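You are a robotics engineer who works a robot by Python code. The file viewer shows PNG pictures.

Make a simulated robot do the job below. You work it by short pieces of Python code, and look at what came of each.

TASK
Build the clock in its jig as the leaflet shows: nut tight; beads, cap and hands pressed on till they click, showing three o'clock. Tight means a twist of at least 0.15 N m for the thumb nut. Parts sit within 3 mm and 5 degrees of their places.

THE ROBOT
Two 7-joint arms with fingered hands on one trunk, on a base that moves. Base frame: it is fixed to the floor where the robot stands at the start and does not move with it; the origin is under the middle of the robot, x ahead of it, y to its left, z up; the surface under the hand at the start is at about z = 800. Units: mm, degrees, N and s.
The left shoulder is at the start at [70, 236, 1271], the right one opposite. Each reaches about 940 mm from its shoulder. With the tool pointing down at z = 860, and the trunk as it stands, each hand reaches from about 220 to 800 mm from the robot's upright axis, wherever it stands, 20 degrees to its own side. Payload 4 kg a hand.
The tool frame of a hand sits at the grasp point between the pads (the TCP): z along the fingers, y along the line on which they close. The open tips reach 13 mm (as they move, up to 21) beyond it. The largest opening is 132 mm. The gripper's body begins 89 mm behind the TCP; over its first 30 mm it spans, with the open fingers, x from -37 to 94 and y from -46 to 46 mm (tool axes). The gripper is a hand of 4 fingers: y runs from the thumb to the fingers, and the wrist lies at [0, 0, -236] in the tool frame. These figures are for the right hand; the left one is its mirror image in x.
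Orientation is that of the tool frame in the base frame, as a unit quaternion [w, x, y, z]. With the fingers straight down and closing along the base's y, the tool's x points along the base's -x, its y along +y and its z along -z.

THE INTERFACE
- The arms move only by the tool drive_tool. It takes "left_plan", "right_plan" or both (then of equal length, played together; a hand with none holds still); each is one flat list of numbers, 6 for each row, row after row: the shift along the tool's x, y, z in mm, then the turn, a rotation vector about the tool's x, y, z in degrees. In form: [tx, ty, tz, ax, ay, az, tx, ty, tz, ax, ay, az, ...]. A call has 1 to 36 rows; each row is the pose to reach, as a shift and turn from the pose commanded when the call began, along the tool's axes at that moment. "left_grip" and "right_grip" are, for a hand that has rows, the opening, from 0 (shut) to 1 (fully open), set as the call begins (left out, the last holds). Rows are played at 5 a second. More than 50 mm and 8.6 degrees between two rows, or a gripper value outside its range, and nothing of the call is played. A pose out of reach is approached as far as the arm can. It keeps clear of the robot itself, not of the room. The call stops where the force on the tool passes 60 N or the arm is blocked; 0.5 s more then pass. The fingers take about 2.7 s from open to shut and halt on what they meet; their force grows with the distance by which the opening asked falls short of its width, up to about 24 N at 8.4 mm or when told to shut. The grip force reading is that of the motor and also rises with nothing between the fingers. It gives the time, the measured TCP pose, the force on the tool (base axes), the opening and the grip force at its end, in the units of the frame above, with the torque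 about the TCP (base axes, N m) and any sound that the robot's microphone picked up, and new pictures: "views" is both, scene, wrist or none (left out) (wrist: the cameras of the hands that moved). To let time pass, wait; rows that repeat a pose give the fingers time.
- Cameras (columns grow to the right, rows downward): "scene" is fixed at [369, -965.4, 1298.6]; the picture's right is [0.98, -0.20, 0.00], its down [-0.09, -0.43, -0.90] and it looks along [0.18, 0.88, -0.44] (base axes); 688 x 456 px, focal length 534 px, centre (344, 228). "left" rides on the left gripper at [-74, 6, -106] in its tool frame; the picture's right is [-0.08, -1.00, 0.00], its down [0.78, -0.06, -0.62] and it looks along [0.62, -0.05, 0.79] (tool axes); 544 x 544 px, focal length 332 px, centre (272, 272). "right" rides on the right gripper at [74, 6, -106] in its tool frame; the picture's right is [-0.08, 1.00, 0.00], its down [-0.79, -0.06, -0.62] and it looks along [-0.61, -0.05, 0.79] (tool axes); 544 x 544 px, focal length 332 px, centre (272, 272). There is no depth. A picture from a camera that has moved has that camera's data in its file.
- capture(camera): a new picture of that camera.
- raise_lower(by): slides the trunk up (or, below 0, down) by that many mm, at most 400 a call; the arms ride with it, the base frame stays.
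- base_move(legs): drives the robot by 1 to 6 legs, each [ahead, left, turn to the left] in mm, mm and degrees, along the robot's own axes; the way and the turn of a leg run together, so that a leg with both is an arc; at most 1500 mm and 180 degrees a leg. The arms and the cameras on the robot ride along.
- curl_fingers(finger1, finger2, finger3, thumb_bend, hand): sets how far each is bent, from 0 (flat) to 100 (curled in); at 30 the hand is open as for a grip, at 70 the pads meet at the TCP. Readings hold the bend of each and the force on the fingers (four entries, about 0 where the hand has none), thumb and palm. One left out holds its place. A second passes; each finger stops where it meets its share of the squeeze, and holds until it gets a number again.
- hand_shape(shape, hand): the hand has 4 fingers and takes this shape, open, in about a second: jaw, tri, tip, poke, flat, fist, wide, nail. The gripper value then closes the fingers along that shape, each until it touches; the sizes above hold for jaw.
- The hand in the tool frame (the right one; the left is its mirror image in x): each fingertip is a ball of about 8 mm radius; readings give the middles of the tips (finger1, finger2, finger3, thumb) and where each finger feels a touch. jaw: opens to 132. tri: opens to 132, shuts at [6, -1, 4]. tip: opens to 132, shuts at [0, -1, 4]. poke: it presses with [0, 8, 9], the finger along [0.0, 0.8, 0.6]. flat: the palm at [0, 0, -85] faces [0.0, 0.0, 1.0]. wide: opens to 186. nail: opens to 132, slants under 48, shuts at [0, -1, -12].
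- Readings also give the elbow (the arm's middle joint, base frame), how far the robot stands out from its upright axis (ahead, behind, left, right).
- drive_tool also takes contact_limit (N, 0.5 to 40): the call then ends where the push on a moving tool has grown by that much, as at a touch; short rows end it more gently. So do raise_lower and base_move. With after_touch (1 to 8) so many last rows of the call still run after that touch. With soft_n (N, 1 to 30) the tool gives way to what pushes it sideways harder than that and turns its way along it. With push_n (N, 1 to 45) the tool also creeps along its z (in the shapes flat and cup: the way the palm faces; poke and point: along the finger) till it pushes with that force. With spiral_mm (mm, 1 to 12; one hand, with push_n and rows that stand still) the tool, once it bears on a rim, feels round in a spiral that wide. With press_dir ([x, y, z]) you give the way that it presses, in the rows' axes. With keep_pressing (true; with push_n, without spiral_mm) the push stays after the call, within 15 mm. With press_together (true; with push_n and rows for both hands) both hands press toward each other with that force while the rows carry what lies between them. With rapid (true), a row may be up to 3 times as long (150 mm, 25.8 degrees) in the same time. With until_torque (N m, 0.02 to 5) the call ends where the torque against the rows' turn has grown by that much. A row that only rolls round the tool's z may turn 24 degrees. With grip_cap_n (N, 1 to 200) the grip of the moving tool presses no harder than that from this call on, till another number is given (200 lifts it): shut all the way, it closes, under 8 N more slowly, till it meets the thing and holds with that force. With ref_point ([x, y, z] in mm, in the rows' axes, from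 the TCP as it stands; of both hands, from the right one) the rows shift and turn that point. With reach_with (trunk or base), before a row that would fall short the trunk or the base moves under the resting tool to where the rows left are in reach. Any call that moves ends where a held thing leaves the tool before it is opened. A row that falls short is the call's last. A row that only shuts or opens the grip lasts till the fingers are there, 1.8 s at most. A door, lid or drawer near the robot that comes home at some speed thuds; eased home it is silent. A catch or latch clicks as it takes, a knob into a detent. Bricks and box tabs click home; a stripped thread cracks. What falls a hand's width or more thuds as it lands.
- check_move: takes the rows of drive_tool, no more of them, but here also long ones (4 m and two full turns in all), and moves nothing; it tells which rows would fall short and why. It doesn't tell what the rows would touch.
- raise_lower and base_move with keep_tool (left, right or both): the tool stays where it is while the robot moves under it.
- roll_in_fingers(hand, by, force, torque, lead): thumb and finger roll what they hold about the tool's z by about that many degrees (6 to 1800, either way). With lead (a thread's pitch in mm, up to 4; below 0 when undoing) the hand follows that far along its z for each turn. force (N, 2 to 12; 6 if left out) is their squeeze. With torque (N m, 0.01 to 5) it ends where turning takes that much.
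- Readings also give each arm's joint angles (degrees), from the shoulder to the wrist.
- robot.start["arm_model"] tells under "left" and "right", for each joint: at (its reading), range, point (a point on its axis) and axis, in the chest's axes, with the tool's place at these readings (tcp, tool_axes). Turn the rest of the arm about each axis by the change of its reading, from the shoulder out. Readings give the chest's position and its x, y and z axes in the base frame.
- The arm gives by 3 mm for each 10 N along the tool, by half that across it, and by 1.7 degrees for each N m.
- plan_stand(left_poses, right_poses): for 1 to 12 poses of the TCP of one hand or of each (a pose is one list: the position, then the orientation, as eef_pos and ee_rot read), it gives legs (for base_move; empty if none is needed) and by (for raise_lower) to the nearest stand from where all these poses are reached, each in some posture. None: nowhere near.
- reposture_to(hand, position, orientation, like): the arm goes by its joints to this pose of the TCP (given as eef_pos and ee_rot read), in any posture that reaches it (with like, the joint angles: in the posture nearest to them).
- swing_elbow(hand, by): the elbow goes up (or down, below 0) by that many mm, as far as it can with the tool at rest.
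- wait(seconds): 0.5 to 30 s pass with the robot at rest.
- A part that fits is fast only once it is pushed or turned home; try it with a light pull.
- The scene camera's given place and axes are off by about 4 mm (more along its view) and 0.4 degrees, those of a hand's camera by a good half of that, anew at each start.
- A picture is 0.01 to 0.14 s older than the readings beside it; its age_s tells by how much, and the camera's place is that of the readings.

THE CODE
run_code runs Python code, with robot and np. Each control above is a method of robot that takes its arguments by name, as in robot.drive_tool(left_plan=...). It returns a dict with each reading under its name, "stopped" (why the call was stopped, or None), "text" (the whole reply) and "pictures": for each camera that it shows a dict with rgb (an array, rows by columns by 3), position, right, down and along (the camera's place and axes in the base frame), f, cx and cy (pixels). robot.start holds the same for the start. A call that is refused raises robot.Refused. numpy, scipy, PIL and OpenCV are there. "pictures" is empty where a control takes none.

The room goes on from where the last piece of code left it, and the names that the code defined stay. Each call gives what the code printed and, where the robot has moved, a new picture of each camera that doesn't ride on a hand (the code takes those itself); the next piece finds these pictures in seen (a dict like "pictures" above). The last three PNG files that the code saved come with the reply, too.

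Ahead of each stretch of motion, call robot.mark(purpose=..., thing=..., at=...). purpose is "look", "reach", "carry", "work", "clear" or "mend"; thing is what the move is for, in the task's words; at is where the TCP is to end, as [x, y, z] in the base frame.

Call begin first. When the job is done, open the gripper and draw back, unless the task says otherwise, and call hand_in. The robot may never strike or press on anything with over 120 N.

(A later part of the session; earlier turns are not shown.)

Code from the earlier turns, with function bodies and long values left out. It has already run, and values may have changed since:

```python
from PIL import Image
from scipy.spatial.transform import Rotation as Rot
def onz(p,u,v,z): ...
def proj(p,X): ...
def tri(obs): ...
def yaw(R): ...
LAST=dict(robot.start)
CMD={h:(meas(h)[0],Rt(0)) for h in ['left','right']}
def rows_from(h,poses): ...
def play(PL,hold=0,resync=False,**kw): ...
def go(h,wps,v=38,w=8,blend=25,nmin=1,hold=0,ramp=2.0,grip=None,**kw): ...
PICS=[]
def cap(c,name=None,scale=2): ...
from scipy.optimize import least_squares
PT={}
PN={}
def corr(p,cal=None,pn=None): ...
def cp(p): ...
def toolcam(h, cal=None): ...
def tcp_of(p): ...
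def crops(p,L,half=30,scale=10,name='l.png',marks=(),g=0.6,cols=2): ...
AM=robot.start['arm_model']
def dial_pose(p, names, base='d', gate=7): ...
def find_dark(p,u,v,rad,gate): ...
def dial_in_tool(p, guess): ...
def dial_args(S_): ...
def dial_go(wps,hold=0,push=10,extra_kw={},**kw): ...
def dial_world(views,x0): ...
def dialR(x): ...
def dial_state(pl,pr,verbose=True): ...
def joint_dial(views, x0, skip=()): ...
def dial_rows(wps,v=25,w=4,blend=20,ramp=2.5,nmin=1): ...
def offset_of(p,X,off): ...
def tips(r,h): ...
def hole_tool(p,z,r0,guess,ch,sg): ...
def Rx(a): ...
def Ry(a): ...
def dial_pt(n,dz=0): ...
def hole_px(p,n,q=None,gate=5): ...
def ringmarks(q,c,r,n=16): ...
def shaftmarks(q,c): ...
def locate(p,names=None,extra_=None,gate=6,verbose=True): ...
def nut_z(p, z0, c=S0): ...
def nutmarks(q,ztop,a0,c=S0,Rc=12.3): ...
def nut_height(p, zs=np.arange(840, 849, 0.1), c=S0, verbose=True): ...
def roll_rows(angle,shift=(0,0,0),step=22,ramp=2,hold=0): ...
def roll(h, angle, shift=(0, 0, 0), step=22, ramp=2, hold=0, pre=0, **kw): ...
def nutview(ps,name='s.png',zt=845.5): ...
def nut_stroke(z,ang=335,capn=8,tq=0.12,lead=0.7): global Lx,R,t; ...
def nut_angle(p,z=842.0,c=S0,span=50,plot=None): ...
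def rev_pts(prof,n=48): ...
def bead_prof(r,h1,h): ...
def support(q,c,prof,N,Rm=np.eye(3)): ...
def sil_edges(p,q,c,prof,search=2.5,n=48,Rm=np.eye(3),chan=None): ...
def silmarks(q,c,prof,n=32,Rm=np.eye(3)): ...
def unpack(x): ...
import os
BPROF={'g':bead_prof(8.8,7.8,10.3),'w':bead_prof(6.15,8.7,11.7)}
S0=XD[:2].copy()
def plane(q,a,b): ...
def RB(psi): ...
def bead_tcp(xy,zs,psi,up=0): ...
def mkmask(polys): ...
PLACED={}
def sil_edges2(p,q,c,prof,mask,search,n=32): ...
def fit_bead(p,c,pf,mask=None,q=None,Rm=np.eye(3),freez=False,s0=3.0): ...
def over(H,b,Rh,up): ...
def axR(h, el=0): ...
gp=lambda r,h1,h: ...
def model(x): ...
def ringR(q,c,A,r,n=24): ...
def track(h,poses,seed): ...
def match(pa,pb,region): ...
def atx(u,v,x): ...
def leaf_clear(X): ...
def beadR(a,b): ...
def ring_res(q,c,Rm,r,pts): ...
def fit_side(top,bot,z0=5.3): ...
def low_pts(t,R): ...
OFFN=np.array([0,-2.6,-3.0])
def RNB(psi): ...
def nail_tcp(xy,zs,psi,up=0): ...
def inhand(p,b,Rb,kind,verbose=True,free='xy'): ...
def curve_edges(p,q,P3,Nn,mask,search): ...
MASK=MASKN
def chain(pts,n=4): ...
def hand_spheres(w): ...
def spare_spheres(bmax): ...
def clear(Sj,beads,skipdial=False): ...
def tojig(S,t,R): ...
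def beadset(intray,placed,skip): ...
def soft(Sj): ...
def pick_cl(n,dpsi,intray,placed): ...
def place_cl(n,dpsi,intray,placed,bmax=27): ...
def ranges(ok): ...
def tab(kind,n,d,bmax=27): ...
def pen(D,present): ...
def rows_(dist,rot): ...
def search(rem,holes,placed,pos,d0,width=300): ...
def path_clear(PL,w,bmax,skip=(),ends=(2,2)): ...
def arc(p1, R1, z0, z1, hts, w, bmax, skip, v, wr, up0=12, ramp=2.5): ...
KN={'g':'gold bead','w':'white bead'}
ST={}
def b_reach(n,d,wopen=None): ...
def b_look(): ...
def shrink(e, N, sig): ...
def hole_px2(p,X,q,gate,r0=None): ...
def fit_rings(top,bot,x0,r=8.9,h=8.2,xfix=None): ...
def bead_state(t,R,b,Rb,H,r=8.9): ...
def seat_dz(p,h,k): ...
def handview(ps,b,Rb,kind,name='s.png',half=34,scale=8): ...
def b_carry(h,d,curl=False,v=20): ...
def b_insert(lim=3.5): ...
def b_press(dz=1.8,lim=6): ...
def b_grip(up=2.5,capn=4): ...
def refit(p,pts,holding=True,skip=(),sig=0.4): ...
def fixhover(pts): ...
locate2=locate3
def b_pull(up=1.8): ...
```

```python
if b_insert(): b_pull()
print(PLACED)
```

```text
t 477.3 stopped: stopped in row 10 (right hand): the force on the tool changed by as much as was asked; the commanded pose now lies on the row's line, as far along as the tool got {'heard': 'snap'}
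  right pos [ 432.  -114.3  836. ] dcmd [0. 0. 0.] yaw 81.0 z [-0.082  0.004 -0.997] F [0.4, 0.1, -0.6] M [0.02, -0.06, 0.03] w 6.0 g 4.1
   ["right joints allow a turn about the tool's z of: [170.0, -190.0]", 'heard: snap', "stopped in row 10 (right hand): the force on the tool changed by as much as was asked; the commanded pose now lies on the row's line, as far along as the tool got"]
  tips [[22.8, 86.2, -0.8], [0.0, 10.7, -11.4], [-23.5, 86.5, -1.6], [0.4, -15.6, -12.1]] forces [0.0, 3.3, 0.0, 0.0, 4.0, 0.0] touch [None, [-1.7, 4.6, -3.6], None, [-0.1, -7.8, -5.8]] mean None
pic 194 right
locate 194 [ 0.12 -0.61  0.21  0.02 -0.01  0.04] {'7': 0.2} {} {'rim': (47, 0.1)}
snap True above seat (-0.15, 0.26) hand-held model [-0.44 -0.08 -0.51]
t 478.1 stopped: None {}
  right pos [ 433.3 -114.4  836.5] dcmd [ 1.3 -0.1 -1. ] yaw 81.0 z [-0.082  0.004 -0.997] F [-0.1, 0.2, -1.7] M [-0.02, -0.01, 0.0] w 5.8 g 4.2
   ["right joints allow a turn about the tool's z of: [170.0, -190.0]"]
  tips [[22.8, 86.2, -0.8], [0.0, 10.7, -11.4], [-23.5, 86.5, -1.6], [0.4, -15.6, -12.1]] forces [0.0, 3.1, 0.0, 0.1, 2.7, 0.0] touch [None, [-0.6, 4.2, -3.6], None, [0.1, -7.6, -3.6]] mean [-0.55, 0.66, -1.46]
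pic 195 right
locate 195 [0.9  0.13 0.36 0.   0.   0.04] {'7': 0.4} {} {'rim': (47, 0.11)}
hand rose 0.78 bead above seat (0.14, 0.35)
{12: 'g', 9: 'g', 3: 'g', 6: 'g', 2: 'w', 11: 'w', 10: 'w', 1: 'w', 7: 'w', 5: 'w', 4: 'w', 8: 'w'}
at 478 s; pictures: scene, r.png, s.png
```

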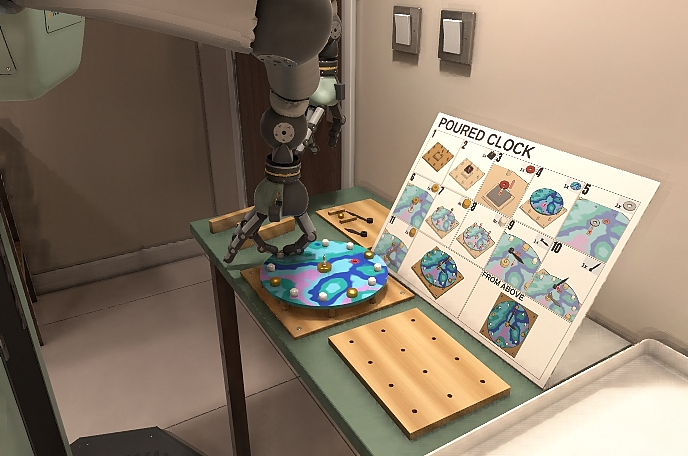

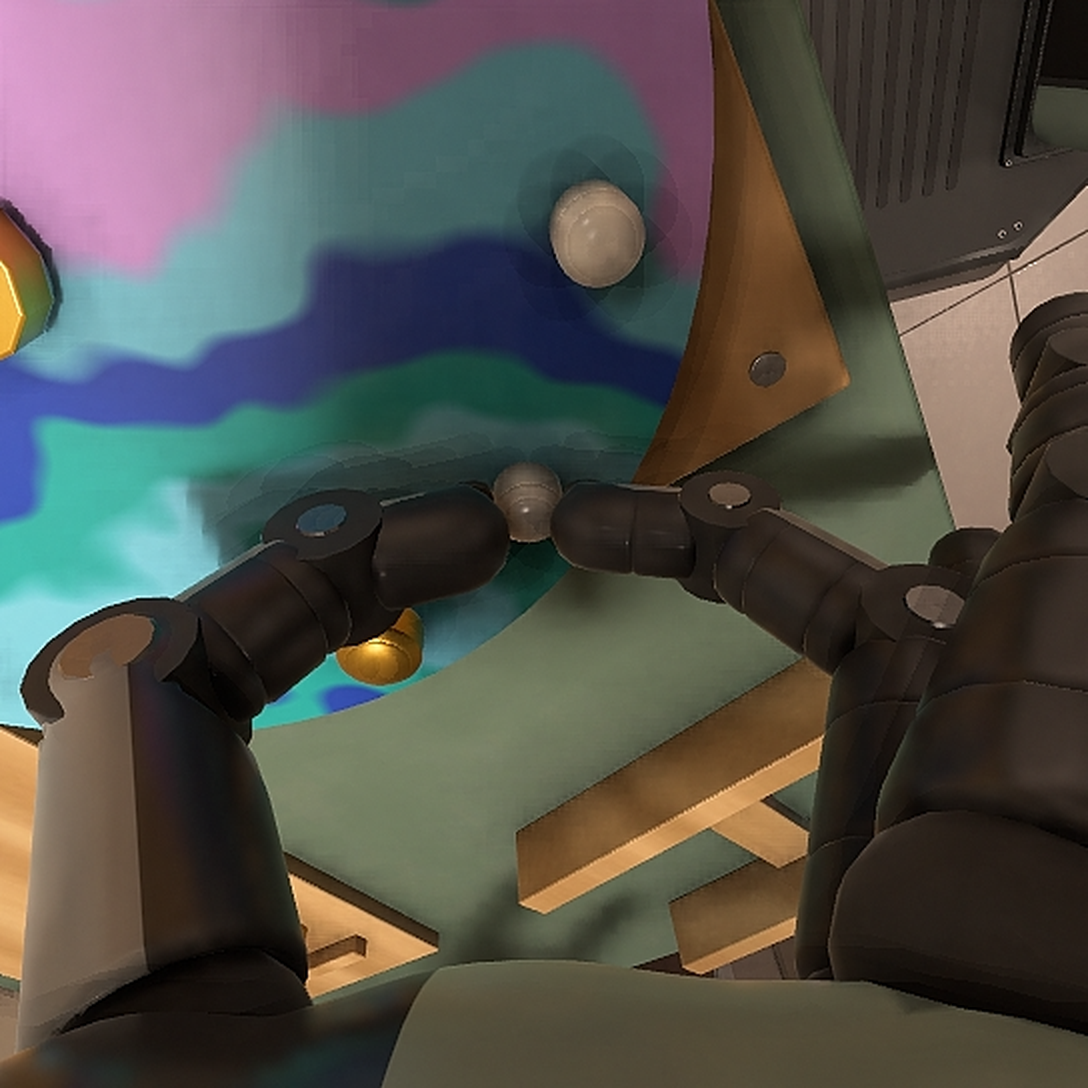

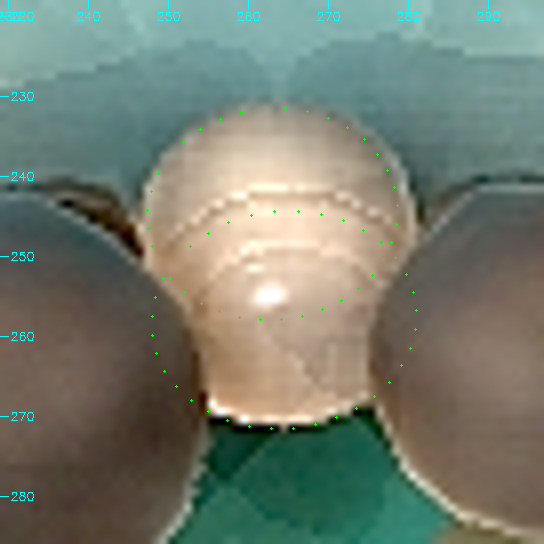

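```python
pl=cap('left','l.png'); print(pl['id'],tcp_of(pl))
G_=lambda i:[p for p in PICS if p['id']==i][0]
ims=[]
for i,X in [(162,PT['hh']),(163,PT['hh']),(156,PT['hh']),(168,PT['hh']),(169,PT['hh']),(162,PT['mh'])]:
    p=G_(i); q=cp(p); crops(p,[tuple(proj(q,X))],22,8,'/tmp/t.png',cols=1,g=0.5,marks=ringmarks(q,X,7.5,24)); ims.append(np.array(Image.open('/tmp/t.png')))
Image.fromarray(np.vstack([np.hstack(ims[:3]),np.hstack(ims[3:])])).save('s.png')
print(PT)
```

```text
pic 196 left
196 (array([561.17151527, 140.49724337, 960.05118502]), array([[ 0.64003318, -0.76833183, -0.00487138],
       [-0.76834549, -0.6400325 , -0.0019007 ],
       [-0.00165747,  0.00495942, -0.99998633]]))
{'d12': array([430.51853913, 158.04340663, 834.28188384]), 'd1': array([467.61511505, 128.10208306, 834.40985538]), 'd3': array([477.31734623,  36.41157504, 834.44169993]), 'd4': array([ 4.47279322e+02, -4.40725412e-01,  8.34422562e+02]), 'd5': array([402.8067525 , -17.53392284, 834.3539361 ]), 'd6': array([355.69917775, -10.00704573, 834.42732015]), 'd7': array([318.76966313,  19.9154723 , 834.45429424]), 'd8': array([301.54886378,  64.53291098, 834.42684711]), 'd9': array([309.09959398, 111.47899899, 834.46014402]), 'd10': array([339.03761194, 148.43353535, 834.33619282]), 'd11': array([383.45011087, 165.51176602, 834.29502628]), 'dc': array([393.18955739,  73.89830153, 834.34357634]), 'd2': array([484.67667685,  83.50556039, 834.23975869]), 'sFL': array([564.69933112, -50.76544714, 808.36691918]), 'sNL': array([ 380.10549168, -114.37843978,  808.54743064]), 'sNR': array([ 443.629321  , -298.98835615,  809.18188721]), 'p8': array([ 580.27731332, -107.2996598 ,  826.43838529]), 'p7': array([510.40545396, -72.91258401, 826.42786156]), 'p6': array([436.47396199, -98.19555677, 826.27032573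]), 'p5': array([ 402.34377947, -168.75357264,  826.3239741 ]), 'p4': array([ 427.29293589, -242.28301   ,  826.28447677]), 'p3': array([ 497.90207671, -276.68520296,  826.4178338 ]), 'pin': array([ 562.66399634, -154.51630389,  833.9225276 ]), 'sFR': array([ 628.00443513, -235.19828193,  808.60803124]), 'p1': array([ 606.07093451, -180.80110001,  826.38248486]), 'p2': array([ 571.34079208, -251.16710882,  826.38309988]), 'tA': array([538.46552438, 132.71229414, 807.50739515]), 'tB': array([606.21305157, -65.44740725, 807.96287531]), 'tC': array([678.02718928, 181.67623593, 807.79152913]), 'mtip': array([584.28494793, 196.73316848, 857.4325778 ]), 'mB': array([561.7585466 , 164.26493066, 813.60534923]), 'mC': array([614.98906065, 172.79350822, 813.93875675]), 'mA': array([552.89651304, 216.01520539, 810.0072158 ]), 'mD': array([605.91604952, 225.62332219, 813.84759106]), 'mh': array([644.18910344,  50.51333053, 815.70018702]), 'hh': array([615.67426841, -11.25819812, 815.70115014]), 'wash': array([6.61952339e+02, 1.27458646e-01, 8.08955050e+02]), 'red': array([700.4773484 ,  44.21514863, 810.40737768]), 'nut': array([673.72626208, 112.85024814, 815.61874758]), 'mt': array([604.49242919, 118.32253651, 808.30762404]), 'ht': array([583.37789401,  29.51346474, 808.36089884]), 'tD': array([748.02377611, -16.59221292, 807.87905146]), 'm2tip': array([530.0388838 , 193.07422771, 857.2037049 ]), 'm2C': array([559.08405192, 171.95658341, 815.44902858]), 'wNL': array([ 457.70243545, -152.56776357,  816.03135779]), 'wFL': array([ 526.01060864, -128.56904208,  816.76840664]), 'tip': array([ 504.64909577, -174.52483916,  865.15017452]), 'e1': array([526.90919281,  -1.94841282, 833.85970055]), 'e2': array([528.27430698, -49.6009799 , 833.45288417]), 'e3': array([505.55865514, -91.77508896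, 833.49676133]), 'e4': array([ 464.81778135, -116.27964603,  833.33577886]), 'e5': array([ 417.32060774, -117.45691975,  833.57113023]), 'e6': array([375.29011144, -94.43355708, 833.83814443]), 'e7': array([350.48081907, -53.97470077, 834.29636377]), 'e8': array([349.35103865,  -6.22522461, 834.74876493]), 'e9': array([372.24520037,  35.6076776 , 834.95625309]), 'e10': array([412.88286829,  60.33770642, 834.9225097 ]), 'e11': array([460.45889283,  61.49597645, 834.64049242]), 'e12': array([502.23218989,  38.54447621, 834.54560695]), 'ec': array([438.79289578, -27.92451263, 834.04954127]), 'er': array([481.57675793,  16.97130484, 834.32019692])}
at 478 s; pictures: l.png, t.png, s.png
```

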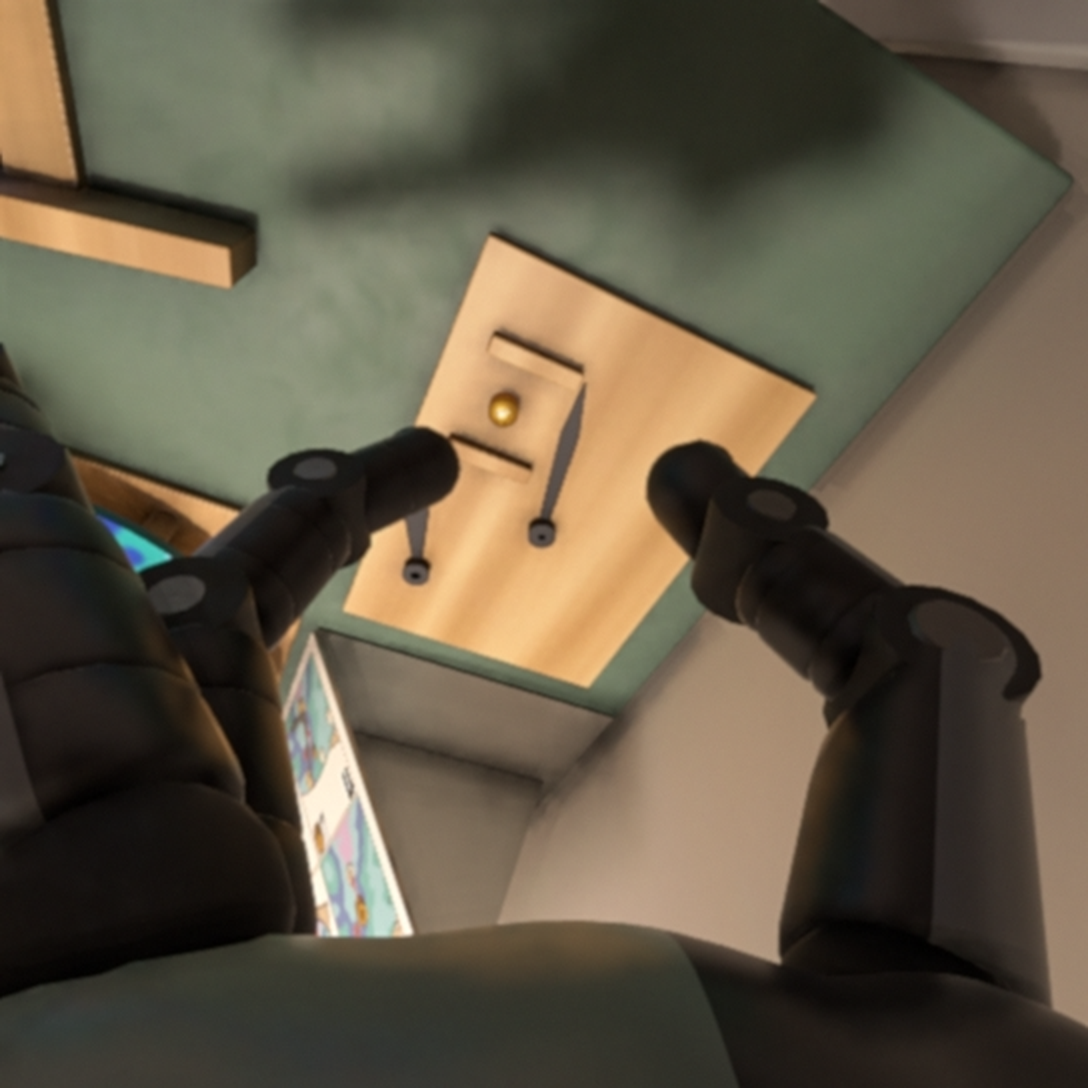

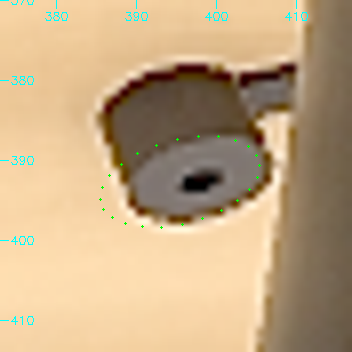

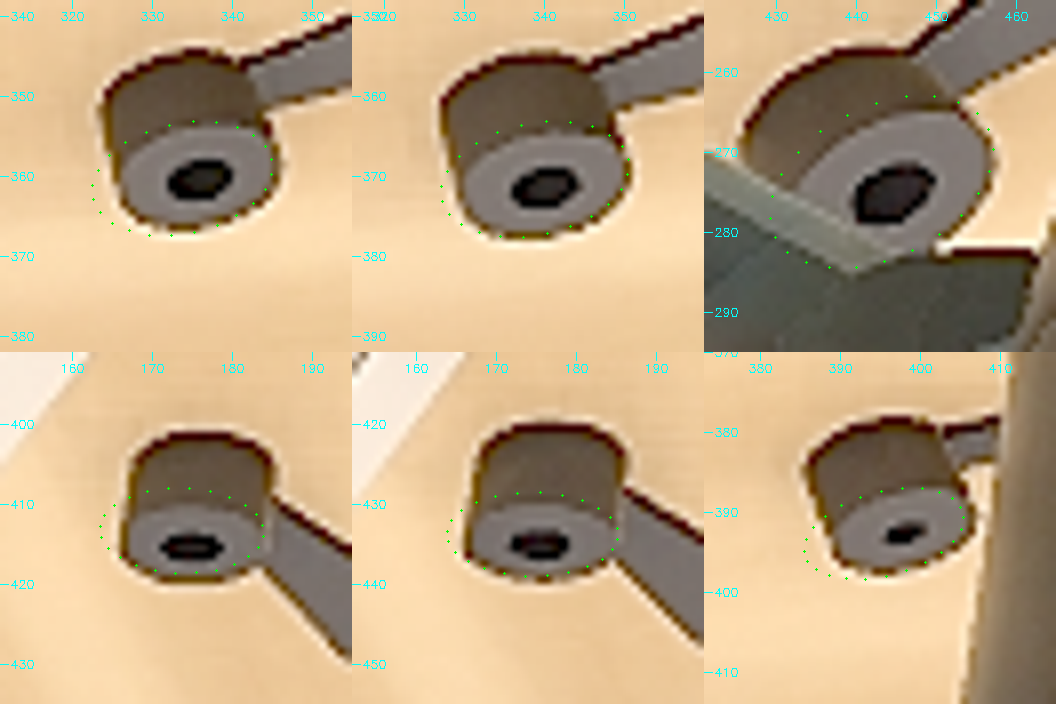

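```python
def fit_cyl(ids,c0,r0=7.0,h0=8.0,z0=None):
    x=np.r_[c0,r0,h0]
    for sr_ in (3.5,2,1.5):
        D=[]
        for i in ids:
            p=G_(i); q=cp(p); N,s=sil_edges(p,q,x[:3],[(x[3],0),(x[3],x[4])],sr_,64); D.append((q,N,s))
        f=lambda y:np.concatenate([support(q,y[:3],[(y[3],0),(y[3],y[4])],N)[0]-s for q,N,s in D]+[[(y[2]-z0)/0.3] if z0 else []])
        so=least_squares(f,x,loss='cauchy',f_scale=0.3); x=so.x
    print(x.round(2),np.median(np.abs(so.fun)).round(2)); return x
xh=fit_cyl([162,163,168,169,170],[616.0,-10.5,807.8],z0=807.8)
xm=fit_cyl([162,196],[644.3,51.5,807.8],z0=807.8)
for nm,X,psis in [('hour',xh,(-50,)),('min',xm,(121,-59)),('cap',np.array([586,74,807.8]),(109,))]:
    for psi in psis:
        t=nail_tcp(X[:2],807.8,psi,3); R=RNB(psi)
        print(nm,psi,robot.check_move(right_plan=rows_from('right',[(CMD['right'][0]+[0,0,50],CMD['right'][1]),(t+[0,0,50],R),(t,R)]))['text'])
        print('   ',robot.plan_stand(right_poses=[list(t)+list(Rot.from_matrix(R).as_quat()[[3,0,1,2]])])['text'])
```

```text
[614.7  -10.29 808.4    6.8    8.03] 0.2
[642.77  51.68 808.48   6.84   7.96] 0.11
hour -50 every row is in reach
right fingertips at the last pose, as now bent (base frame): [[668.0, 66.0, 816.0], [624.0, -1.0, 820.0], [697.0, 30.0, 816.0], [604.0, -18.0, 819.0]]
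    legs: [[0.0, 0.0, 15.0]]
by: -100.0
min 121 right hand would fall short: row 2, 3 (row 2: joint 2 at its end (1 is at the shoulder); short by 82.0 mm and 13.0 degrees; no clear posture reaches the last pose from here; it does with the base 71.0 mm ahead and 71.0 to the left; it does with the tool turned by [16.0, -26.0, 0.0] degrees about the base axes; with reach_with the robot looks for a place from which the rows are in reach)
right fingertips at the last pose, as now bent (base frame): [[578.0, -13.0, 816.0], [632.0, 47.0, 820.0], [555.0, 27.0, 816.0], [653.0, 60.0, 819.0]]
    legs: [[0.0, 0.0, 30.0]]
by: -200.0
min -59 right hand would fall short: row 2, 3 (row 2: joint 2 at its end (1 is at the shoulder); short by 42.0 mm and 21.0 degrees; no clear posture reaches the last pose from here; it does with the base 71.0 mm ahead and 71.0 to the left; it does with the tool turned by [16.0, -26.0, 0.0] degrees about the base axes; with reach_with the robot looks for a place from which the rows are in reach)
right fingertips at the last pose, as now bent (base frame): [[707.0, 119.0, 815.0], [652.0, 59.0, 820.0], [730.0, 79.0, 815.0], [631.0, 46.0, 819.0]]
    legs: [[0.0, 0.0, 30.0]]
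by: -100.0
cap 109 right hand would fall short: row 2, 3 (row 2: joint 2 at its end (1 is at the shoulder); short by 59.0 mm and 7.0 degrees; no clear posture reaches the last pose from here; it does with the base 71.0 mm ahead and 71.0 to the left; it does with the tool turned by [27.0, -13.0, -2.0] degrees about the base axes; with reach_with the robot looks for a place from which the rows are in reach)
right fingertips at the last pose, as now bent (base frame): [[508.0, 24.0, 816.0], [574.0, 71.0, 820.0], [494.0, 68.0, 816.0], [598.0, 79.0, 819.0]]
    legs: [[0.0, 0.0, 30.0]]
by: -100.0
at 478 s; pictures: scene
```

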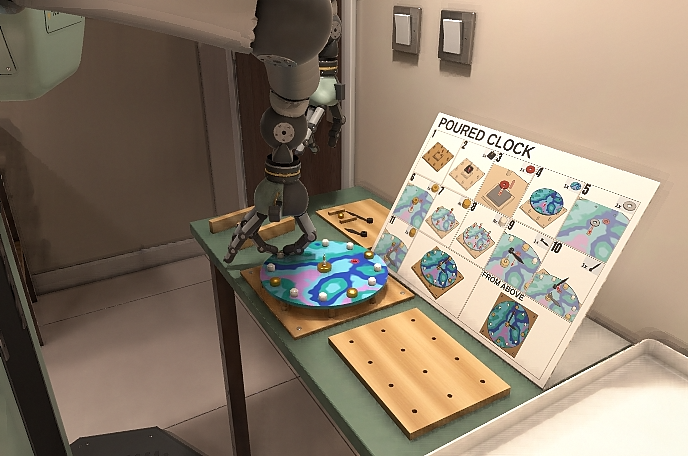

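```python
ZP=808.35
HUB={'h':np.r_[xh[:2],ZP],'m':np.r_[xm[:2],ZP]}
print(OFFN)
ims=[]
for i in (168,169,163,196):
    p=G_(i); q=cp(p); crops(p,[tuple(proj(q,[599,9,ZP]))],44,6,'/tmp/t.png',cols=1,g=0.6); ims.append(np.array(Image.open('/tmp/t.png')))
os.remove('/tmp/t.png'); Image.fromarray(np.vstack([np.hstack(ims[:2]),np.hstack(ims[2:])])).save('s.png')
```

```text
[ 0.  -2.6 -3. ]
at 478 s; pictures: s.png
```

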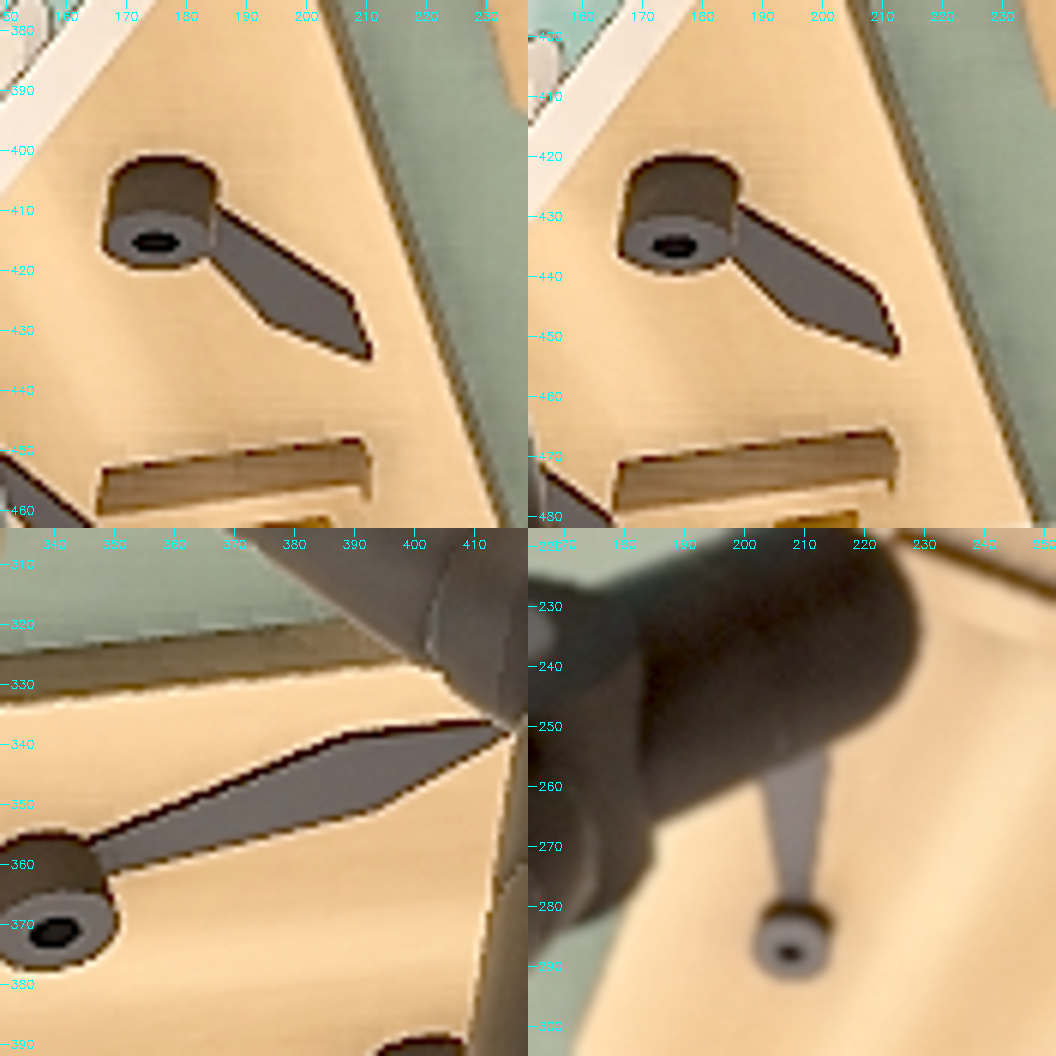

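```python
c=lambda i:cp(G_(i))
tp=tri([(c(168),210.7,434.5),(c(169),212.7,453.0),(c(163),415.0,337.3)]); s1=tri([(c(168),207,423.5),(c(169),209,442),(c(163),388.5,338.8)]); s2=tri([(c(168),194,428.5),(c(169),195.3,447),(c(163),393,351)])
print(tp,s1,s2)
for X in (tp[0],s1[0],s2[0],(s1[0]+s2[0])/2):
    d=X-HUB['h']; print(np.linalg.norm(d[:2]).round(1),np.degrees(np.arctan2(d[1],d[0])).round(1),d[2].round(1))
psi=-50; R=RNB(psi); p1=nail_tcp(HUB['h'],ZP,psi,16)
PL=arc(p1,R,CMD['right'][0][2],0,(30,36,44,52),26,0,{8},30,8)
print(track('right',PL['right']+[(nail_tcp(HUB['h'],ZP,psi,0),R)],LAST['right_joints'] if 'right_joints' in LAST else LAST[[k for k in LAST if 'joint' in k and 'right' in k and 'allow' not in k][0]]))
print([k for k in LAST]); print(AM['right']['range'])
for p_,R_ in PL['right']: print(p_.round(0),round(yaw(R_)))
```

```text
(array([582.5,  27.4, 810.7]), [0.2, 0.3, 0.2]) (array([587.9,  12.3, 809.3]), [0.2, 0.3, 0.3]) (array([597.6,  20.3, 809.9]), [0.3, 0.4, 0.3])
49.6 130.5 2.4
35.1 139.9 0.9
35.0 119.2 1.5
34.5 129.5 1.2
arc: height 30 clear (17.5, 10, 8) rows 21
(array([  75.,  -20., -123.,   31.,  -58.,   14.,  109.]), np.float64(0.4), 3)
['stopped', 'text', 't', 'left_eef_pos', 'left_ee_rot', 'left_ft_force', 'left_mean force', 'left_moment', 'left_grip_width', 'left_grasp_force', 'left_shape', 'left_bend', 'left_finger forces', 'left_fingertips', 'left_joint angles', 'left_elbow', 'right_eef_pos', 'right_ee_rot', 'right_ft_force', 'right_mean force', 'right_moment', 'right_grip_width', 'right_grasp_force', 'right_shape', 'right_bend', 'right_finger forces', 'right_fingertips', 'right_touch', 'right_joint angles', 'right_elbow', "right joints allow a turn about the tool's z of", 'trunk travel left (down, up)', 'robot x, y, heading', 'stands out',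 'chest position', 'chest axes', 'pictures']
[[-66.0, 170.0], [-23.0, 147.0], [-147.0, 147.0], [2.0, 144.0], [-84.0, 84.0], [-115.0, 115.0], [-172.0, 172.0]]
[ 432. -114.  842.] 81
[ 435. -112.  857.] 80
[ 444. -107.  860.] 72
[ 455. -101.  860.] 65
[466. -95. 860.] 57
[477. -88. 860.] 49
[488. -82. 860.] 41
[499. -76. 860.] 33
[511. -69. 860.] 25
[522. -63. 860.] 18
[533. -57. 860.] 10
[544. -50. 860.] 2
[555. -44. 860.] -6
[566. -38. 860.] -14
[577. -31. 860.] -22
[588. -25. 860.] -30
[599. -19. 860.] -37
[610. -13. 859.] -45
[617.  -8. 846.] -50
[617.  -8. 828.] -50
[617.  -8. 822.] -50
at 478 s; pictures: scene
```

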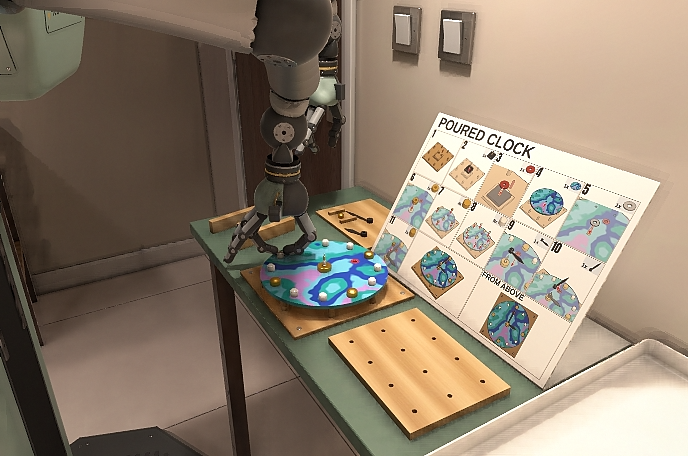

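```python
g=nail_tcp(HUB['h'],ZP,psi,2)
print(robot.check_move(right_plan=rows_from('right',PL['right']+[(g,R),(g+[4,4,0],R),(g+[4,4,40],R)]))['text'])
KN.update(h='hour hand',m='minute hand',c='cap')
BPROF['h']=[(6.85,0),(6.85,8.0),(0.01,8.0)]; BPROF['m']=BPROF['h']
PL['right']=[CMD['right']]+PL['right']
robot.mark(purpose='reach',thing='hour hand',at=list(map(float,g)))
r=play(PL,right_grip=24/132); print(r['right_joint angles'],r['chest position'],r['left_eef_pos'])
p=cap('right','r.png'); t,R_=locate2(p,tray=False); cc,e,m=fit_bead(p,HUB['h'],BPROF['h'],MASK[False]); print('hub fit',(cc-HUB['h']).round(2),e,m,'offset',(p1-t).round(1))
```

```text
every row is in reach
right fingertips at the last pose, as now bent (base frame): [[672.0, 70.0, 855.0], [628.0, 3.0, 859.0], [701.0, 35.0, 855.0], [608.0, -13.0, 859.0]]
t 484.2 stopped: None {}
  right pos [619.4  -6.2 821.1] dcmd [ 2.5  2.3 -1.2] yaw -49.8 z [ 0.058  0.048 -0.997] F [-0.5, 0.2, 0.2] M [-0.01, 0.01, 0.01] w 23.2 g 0.1
   ["right joints allow a turn about the tool's z of: [130.0, -300.0]"]
[70.1, -19.2, -94.0, 21.7, -68.9, -9.4, 89.2] [26.6, -96.6, 1332.3] [560.9, 141.3, 959.4]
pic 197 right
locate: nothing
hub fit [-0.06 -1.3   0.  ] 0.37 37 offset [-1.5 -1.6  0.3]
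at 484 s; pictures: scene, r.png
```

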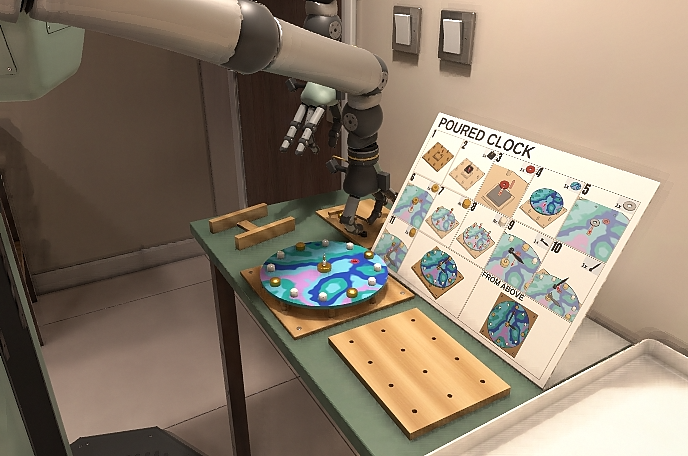

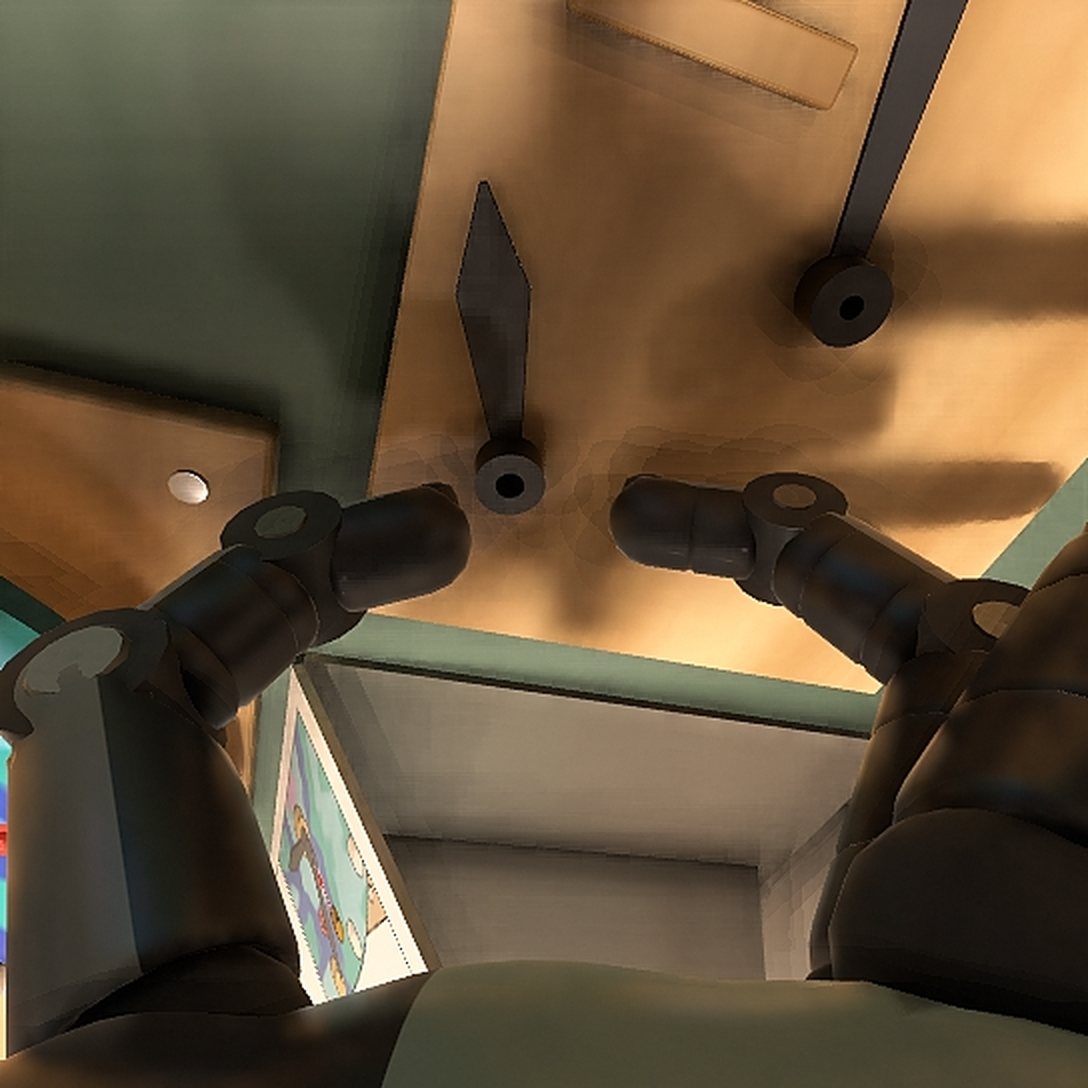

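```python
def circ_fit(p,X,rad,search=3.0,q=None,mask=None,Rm=np.eye(3),n=36,freer=True):
    # centre (px) of a circle of radius rad round X in the plane Rm[:,:2]
    q=q or cp(p); X=np.array(X,float); rr=rad
    for sr_ in (search,min(search,1.8),1.2):
        N,s=sil_edges(p,q,X,[(rr,0),(rr,0.001)],sr_,n,Rm)
        if mask is not None:
            P=support(q,X,[(rr,0),(rr,0.001)],N,Rm)[1]; I=np.clip(P,0,543).astype(int); ok=mask[I[:,1],I[:,0]]==0; N,s=N[ok],s[ok]
        so=least_squares(lambda x:np.r_[support(q,X+Rm[:,:2]@x[:2],[(rr+x[2],0),(rr+x[2],0.001)],N,Rm)[0]-s,x[2]*(0.5 if freer else 50)],np.zeros(3),loss='soft_l1',f_scale=0.25); X=X+Rm[:,:2]@so.x[:2]; rr+=so.x[2]
    return proj(q,X),round(float(rr),2),round(float(np.median(np.abs(so.fun))),2),X
LM={}
for nm,X,rad,ids in [('h',HUB['h']+[0,0,8],2.9,(156,162,163,168,169,170)),('m',HUB['m']+[0,0,8],1.9,(162,196)),('s',np.array([564.0,-50.5,808.9]),4.0,(156,157,158,163,164))]:
    obs=[]
    for i in ids:
        uv,rr,e,Xc=circ_fit(G_(i),X,rad,2.5); print(nm,i,uv.round(1),rr,e,Xc.round(2)); obs.append((c(i),*uv))
    print(tri(obs)); LM[nm]=tri(obs)[0]
p=G_(197); q=cp(p)
for nm,X,rad in [('h',LM['h'],2.9),('m',HUB['m']+[0,0,8],1.9),('s',LM['s'],4.0)]: print(nm,proj(q,X).round(1),circ_fit(p,X,rad,5))
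```

```text
h 156 [444.6 275.3] 2.79 0.1 [616.21 -10.62 816.35]
h 162 [336.  360.5] 2.73 0.01 [614.73 -10.14 816.35]
h 163 [340.2 371.5] 2.75 0.08 [615.7  -10.41 816.35]
h 168 [175.  415.5] 2.75 0.09 [614.5   -9.53 816.35]
h 169 [175.5 435.1] 2.61 0.08 [614.87 -10.74 816.35]
h 170 [175.4 434.4] 2.6 0.09 [614.71 -10.31 816.35]
(array([614.8, -10.9, 816.8]), [0.8, 0.7, 0.2, 0.4, 0.4, 0.2])
m 162 [398.3 392.6] 1.9 0.02 [642.78  51.95 816.35]
m 196 [270.1 264.9] 3.27 0.21 [641.06  52.25 816.35]
(array([641.8,  51.8, 816.3]), [0.7, 0.7])
s 156 [378.1 191.3] 3.69 0.14 [565.31 -50.28 808.9 ]
s 157 [385.  199.6] 3.77 0.21 [565.08 -50.12 808.9 ]
s 158 [384.5 197.7] 3.71 0.11 [564.39 -50.24 808.9 ]
s 163 [304.6 295.2] 3.97 0.21 [564.54 -50.33 808.9 ]
s 164 [302.8 292.7] 3.92 0.17 [563.72 -50.73 808.9 ]
(array([566.3, -49.3, 806.3]), [0.3, 0.2, 0.5, 0.3, 0.4])
h [256.6 242.5] (array([255.00363648, 243.02856532]), 2.82, 0.07, array([614.41112942, -11.45607842, 816.8       ]))
m [427.9 150.4] (array([425.91426543, 153.96889045]), 2.06, 0.09, array([643.18504706,  50.5014528 , 816.35      ]))
s [105.9 239.8] (array([106.09758875, 238.6538617 ]), 2.58, 0.32, array([566.1748264 , -48.73033105, 806.3       ]))
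at 484 s; pictures: none, as the robot has not moved
```

```python
HUB['h']=np.array([614.8,-10.3,ZP]); HUB['m']=np.array([642.9,51.8,ZP]); SCR=np.array([564.6,-50.3,808.9])
def locp(p,L,search=5,sig=0.4,verbose=True,extra_pts=()):
    PN[p['id']]=np.zeros(6)
    for sr_ in (search,2):
        pts=list(extra_pts)
        for X,rad in L:
            uv,rr,e,_=circ_fit(p,X,rad,sr_)
            if e<0.25 and abs(rr-rad)<0.45: pts.append((X,uv))
        f=lambda x:np.concatenate([(proj(corr(p,None,x),X)-np.array(uv))/sig for X,uv in pts]+[x/np.array([.8,.8,.7,.08,.08,.12])])
        so=least_squares(f,PN[p['id']],loss='soft_l1',f_scale=1.5); PN[p['id']]=so.x
    if verbose: print('locp',p['id'],so.x.round(2),(so.fun[:-6]*sig).round(1))
    return tcp_of(p)
LP=[(HUB['h']+[0,0,8],2.8),(HUB['m']+[0,0,8],2.0),(SCR,3.9)]
t,R_=locp(p,LP); print(t,(p1-t).round(2))
q=cp(p); tip=onz(q,242.3,90.5,ZP+1.5); d=tip-HUB['h']; print('blade',np.linalg.norm(d[:2]),np.degrees(np.arctan2(d[1],d[0])))
g=lambda u:nail_tcp(HUB['h'],ZP,psi,u); CMD['right']=(t,RNB(psi)); print((g(16)-t).round(2))
assert np.linalg.norm((g(16)-t)[:2])<4.5
r=go('right',[(g(11),None),(g(3),None)],v=4.0,blend=3,contact_limit=3)
p=cap('right','r.png'); t,R_=locp(p,LP[:2]); e=g(3)-t; print('offset',e.round(2),r['right_finger forces'])
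```

```text
locp 197 [ 1.09 -0.96  0.54  0.01  0.09 -0.29] [-0.8  0.1  0.1 -0.4  0.8  0.3]
[619.18197829  -5.7327883  821.06347826] [-2.31 -2.74  1.2 ]
blade 52.13720238282504 128.267910085978
[-2.22 -2.75  1.2 ]
t 486.0 stopped: None {}
  right pos [617.1  -9.1 809.2] dcmd [ 0.1 -0.6 -0.1] yaw -49.7 z [ 0.058  0.048 -0.997] F [0.3, 0.8, 0.2] M [0.0, -0.01, 0.0] w 23.2 g 0.1
   ["right joints allow a turn about the tool's z of: [140.0, -300.0]"]
pic 198 right
locp 198 [ 0.5  -1.58 -0.36  0.01  0.02 -0.13] [ 0.2  0.3 -0.1 -0.4]
offset [ 0.89 -0.05 -0.39] [0.0, 0.0, 0.0, 0.1, 0.0, 0.0]
at 486 s; pictures: scene, r.png
```

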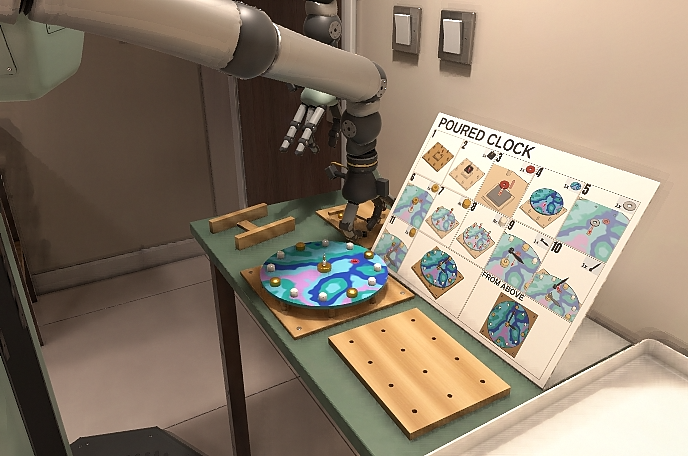

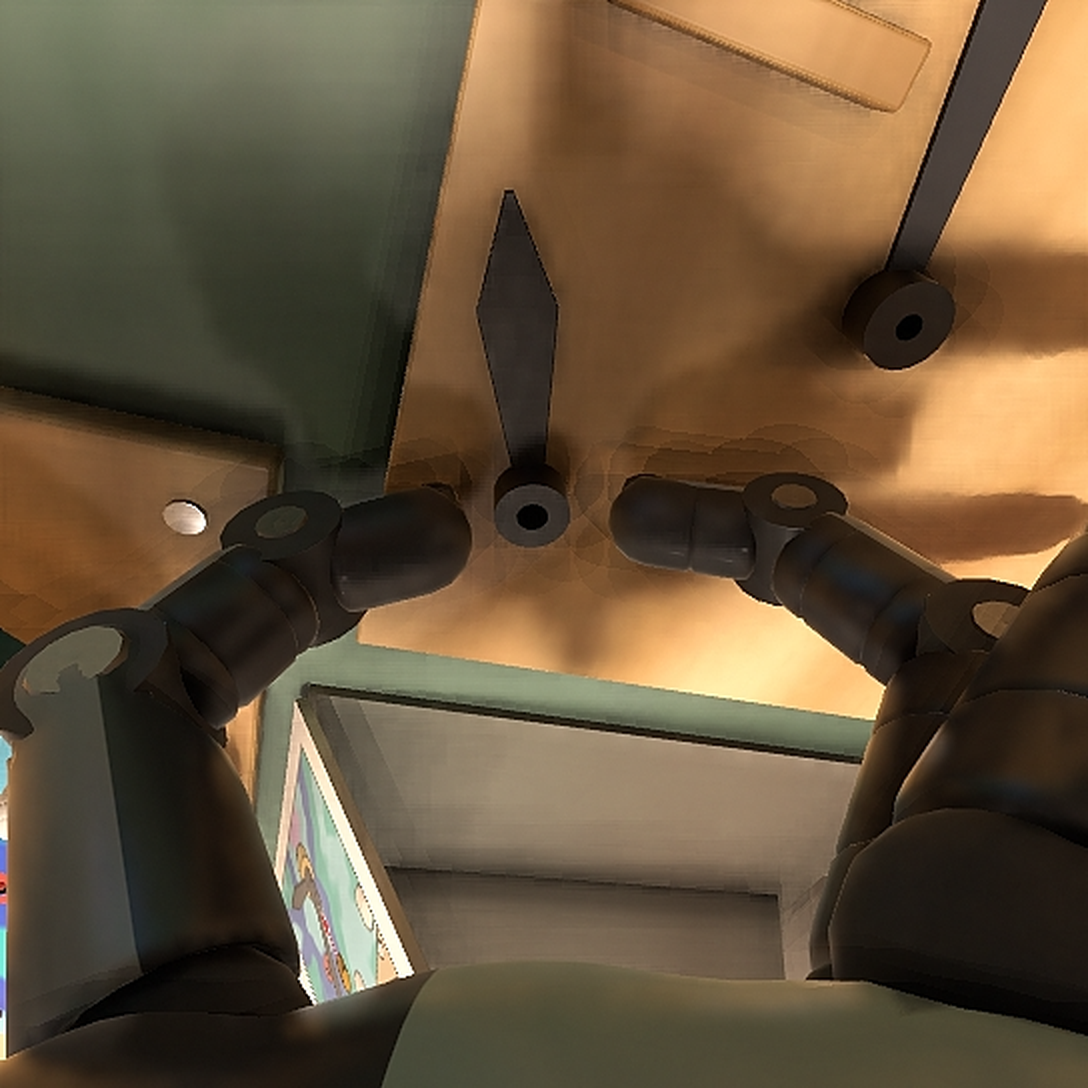

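```python
CMD['right']=(t,RNB(psi))
r=go('right',[(g(3),None)],v=3,ramp=0.1,hold=5,grip=0.0,grip_cap_n=4); tips(r,'right')
if r['right_finger forces'][1]<2.2: r=play({'right':[CMD['right']]*3}); tips(r,'right')
p=cap('right','r.png'); t,R_=locp(p,LP[1:]); print('hub expected in tool',(R_.T@(HUB['h']-t)).round(2))
qt=toolcam('right'); b=R_.T@(HUB['h']-t); Rb=R_.T.copy()
handview([p],b,Rb,'h')
```

```text
t 488.3 stopped: None {}
  right pos [617.6  -9.3 808.7] dcmd [ 0.6 -0.8 -0.6] yaw -49.7 z [ 0.058  0.048 -0.997] F [-0.4, 0.7, 1.1] M [-0.02, -0.04, 0.0] w 9.0 g 3.5
   ["right joints allow a turn about the tool's z of: [140.0, -300.0]"]
  tips [[23.5, 89.7, -2.1], [-0.2, 11.3, -11.6], [-23.7, 87.5, -1.0], [0.4, -16.5, -12.5]] forces [0.0, 3.0, 0.0, 0.0, 2.5, 0.0] touch [None, [1.2, 4.5, -5.8], None, [0.5, -9.5, -6.1]] mean [0.14, -0.11, 1.03]
pic 199 right
locp 199 [ 1.06 -1.57  0.39  0.01  0.04 -0.4 ] [-0.1 -0.3  0.2  0.3]
hub expected in tool [ 0.35 -2.95  0.05]
at 488 s; pictures: scene, r.png, s.png
```

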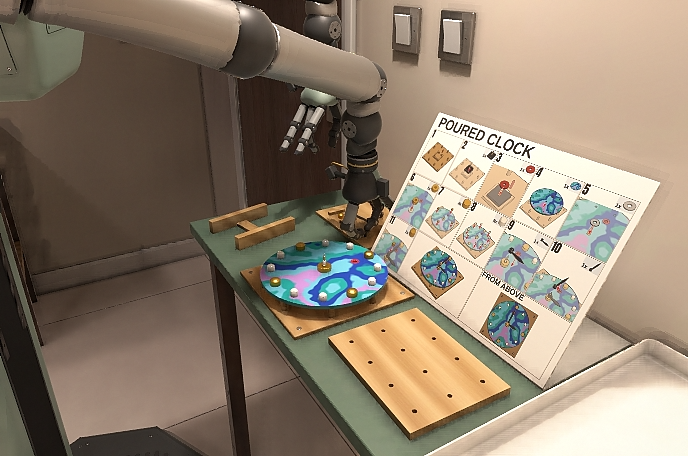

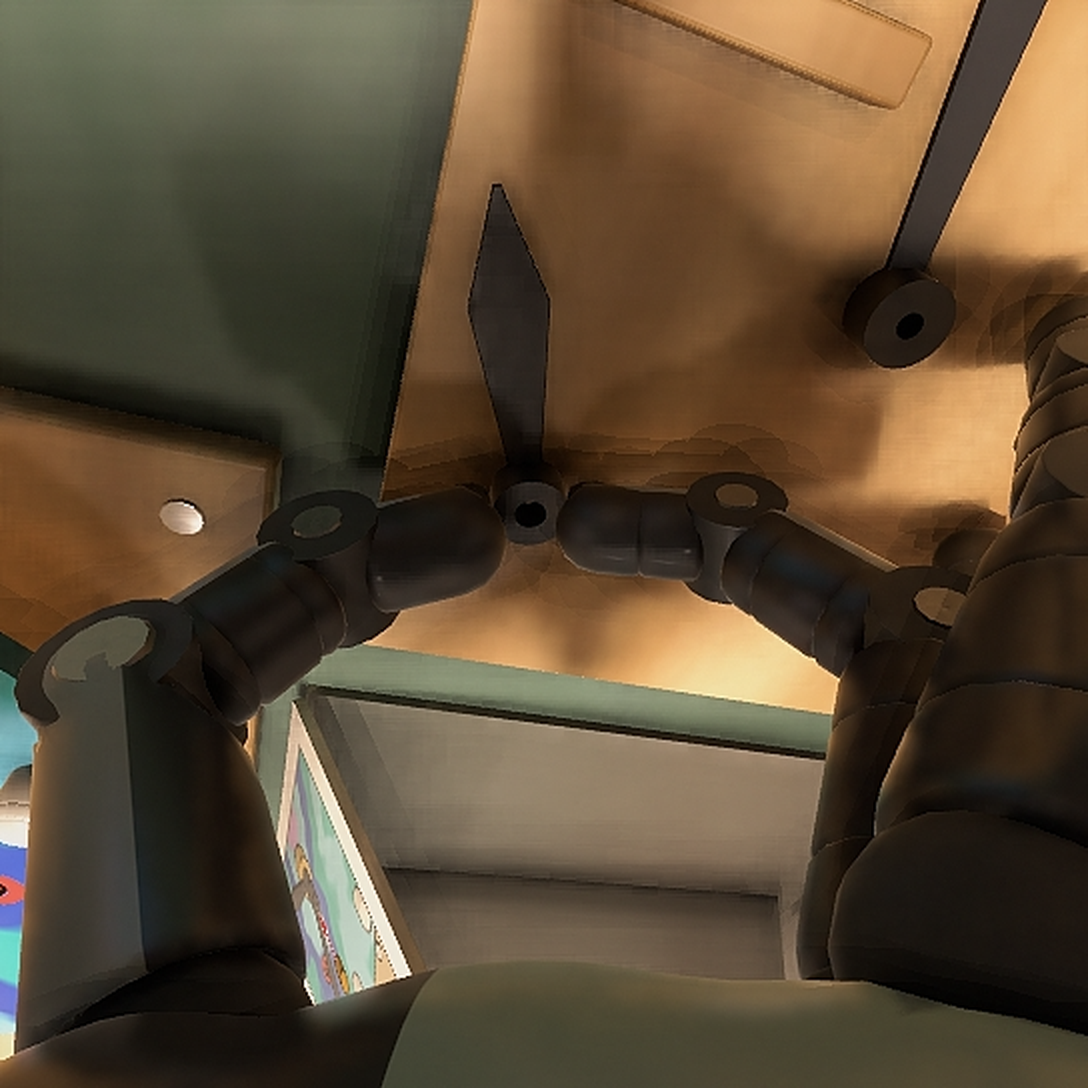

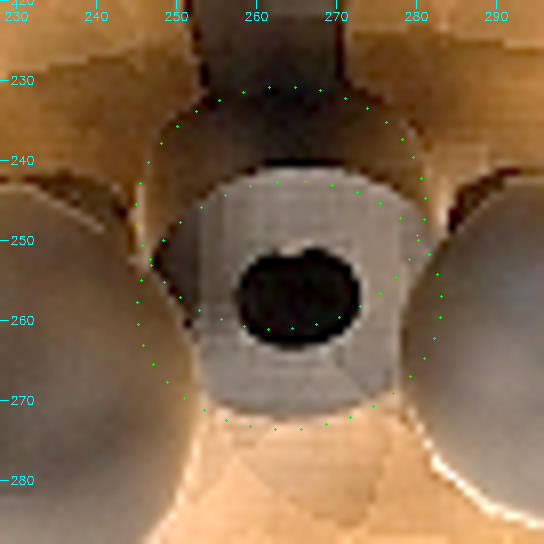

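```python
def hub_inhand(p,b,Rb,h='right',rad=2.8,L=50.0,tip=None,z=None):
    qt=toolcam(h); uv,rr,e,X=circ_fit(p,b+Rb[:,2]*8,rad,3.5,q=qt,Rm=Rb); return uv,rr,e,X-Rb[:,2]*8
print(hub_inhand(p,b,Rb)); P199=p
robot.mark(purpose='carry',thing='hour hand',at=[float(S0[0]),float(S0[1]),846.0])
r=go('right',[(CMD['right'][0]+[0,0,1.5],None)],v=1.5,ramp=0.1,hold=3,grip_cap_n=5); tips(r,'right')
p=cap('right','r.png'); t,R_=locp(p,LP[1:]); print('tray point in tool',(R_.T@(HUB['h']-t)).round(2)); print(hub_inhand(p,b,Rb))
handview([P199,p],b,Rb,'h')
```

```text
(array([265.27092211, 257.40879689]), 2.83, 0.09, array([ 0.86769525, -2.52380466,  0.08042626]))
t 489.3 stopped: None {}
  right pos [617.9  -8.1 810.5] dcmd [ 0.9  0.4 -0.3] yaw -49.7 z [ 0.058  0.048 -0.997] F [-0.3, -0.3, 0.3] M [-0.02, -0.04, 0.0] w 6.3 g 5.5
   ["right joints allow a turn about the tool's z of: [140.0, -300.0]"]
  tips [[23.2, 83.7, 1.3], [-0.7, 10.3, -9.6], [-23.2, 83.1, 1.3], [-0.7, -14.6, -11.9]] forces [0.1, 4.4, 0.3, 0.1, 4.1, 0.1] touch [None, [0.4, 5.1, -4.6], None, [0.9, -9.0, -3.8]] mean [0.07, 0.02, 0.41]
pic 200 right
locp 200 [ 0.39  0.75 -0.24 -0.02  0.02 -0.36] [-0.  -0.2  0.1  0.4]
tray point in tool [-0.26 -3.69  1.5 ]
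(array([266.50653502, 255.36419619]), 2.77, 0.09, array([ 1.70552789, -2.00803164,  0.11693681]))
at 489 s; pictures: scene, r.png, s.png
```

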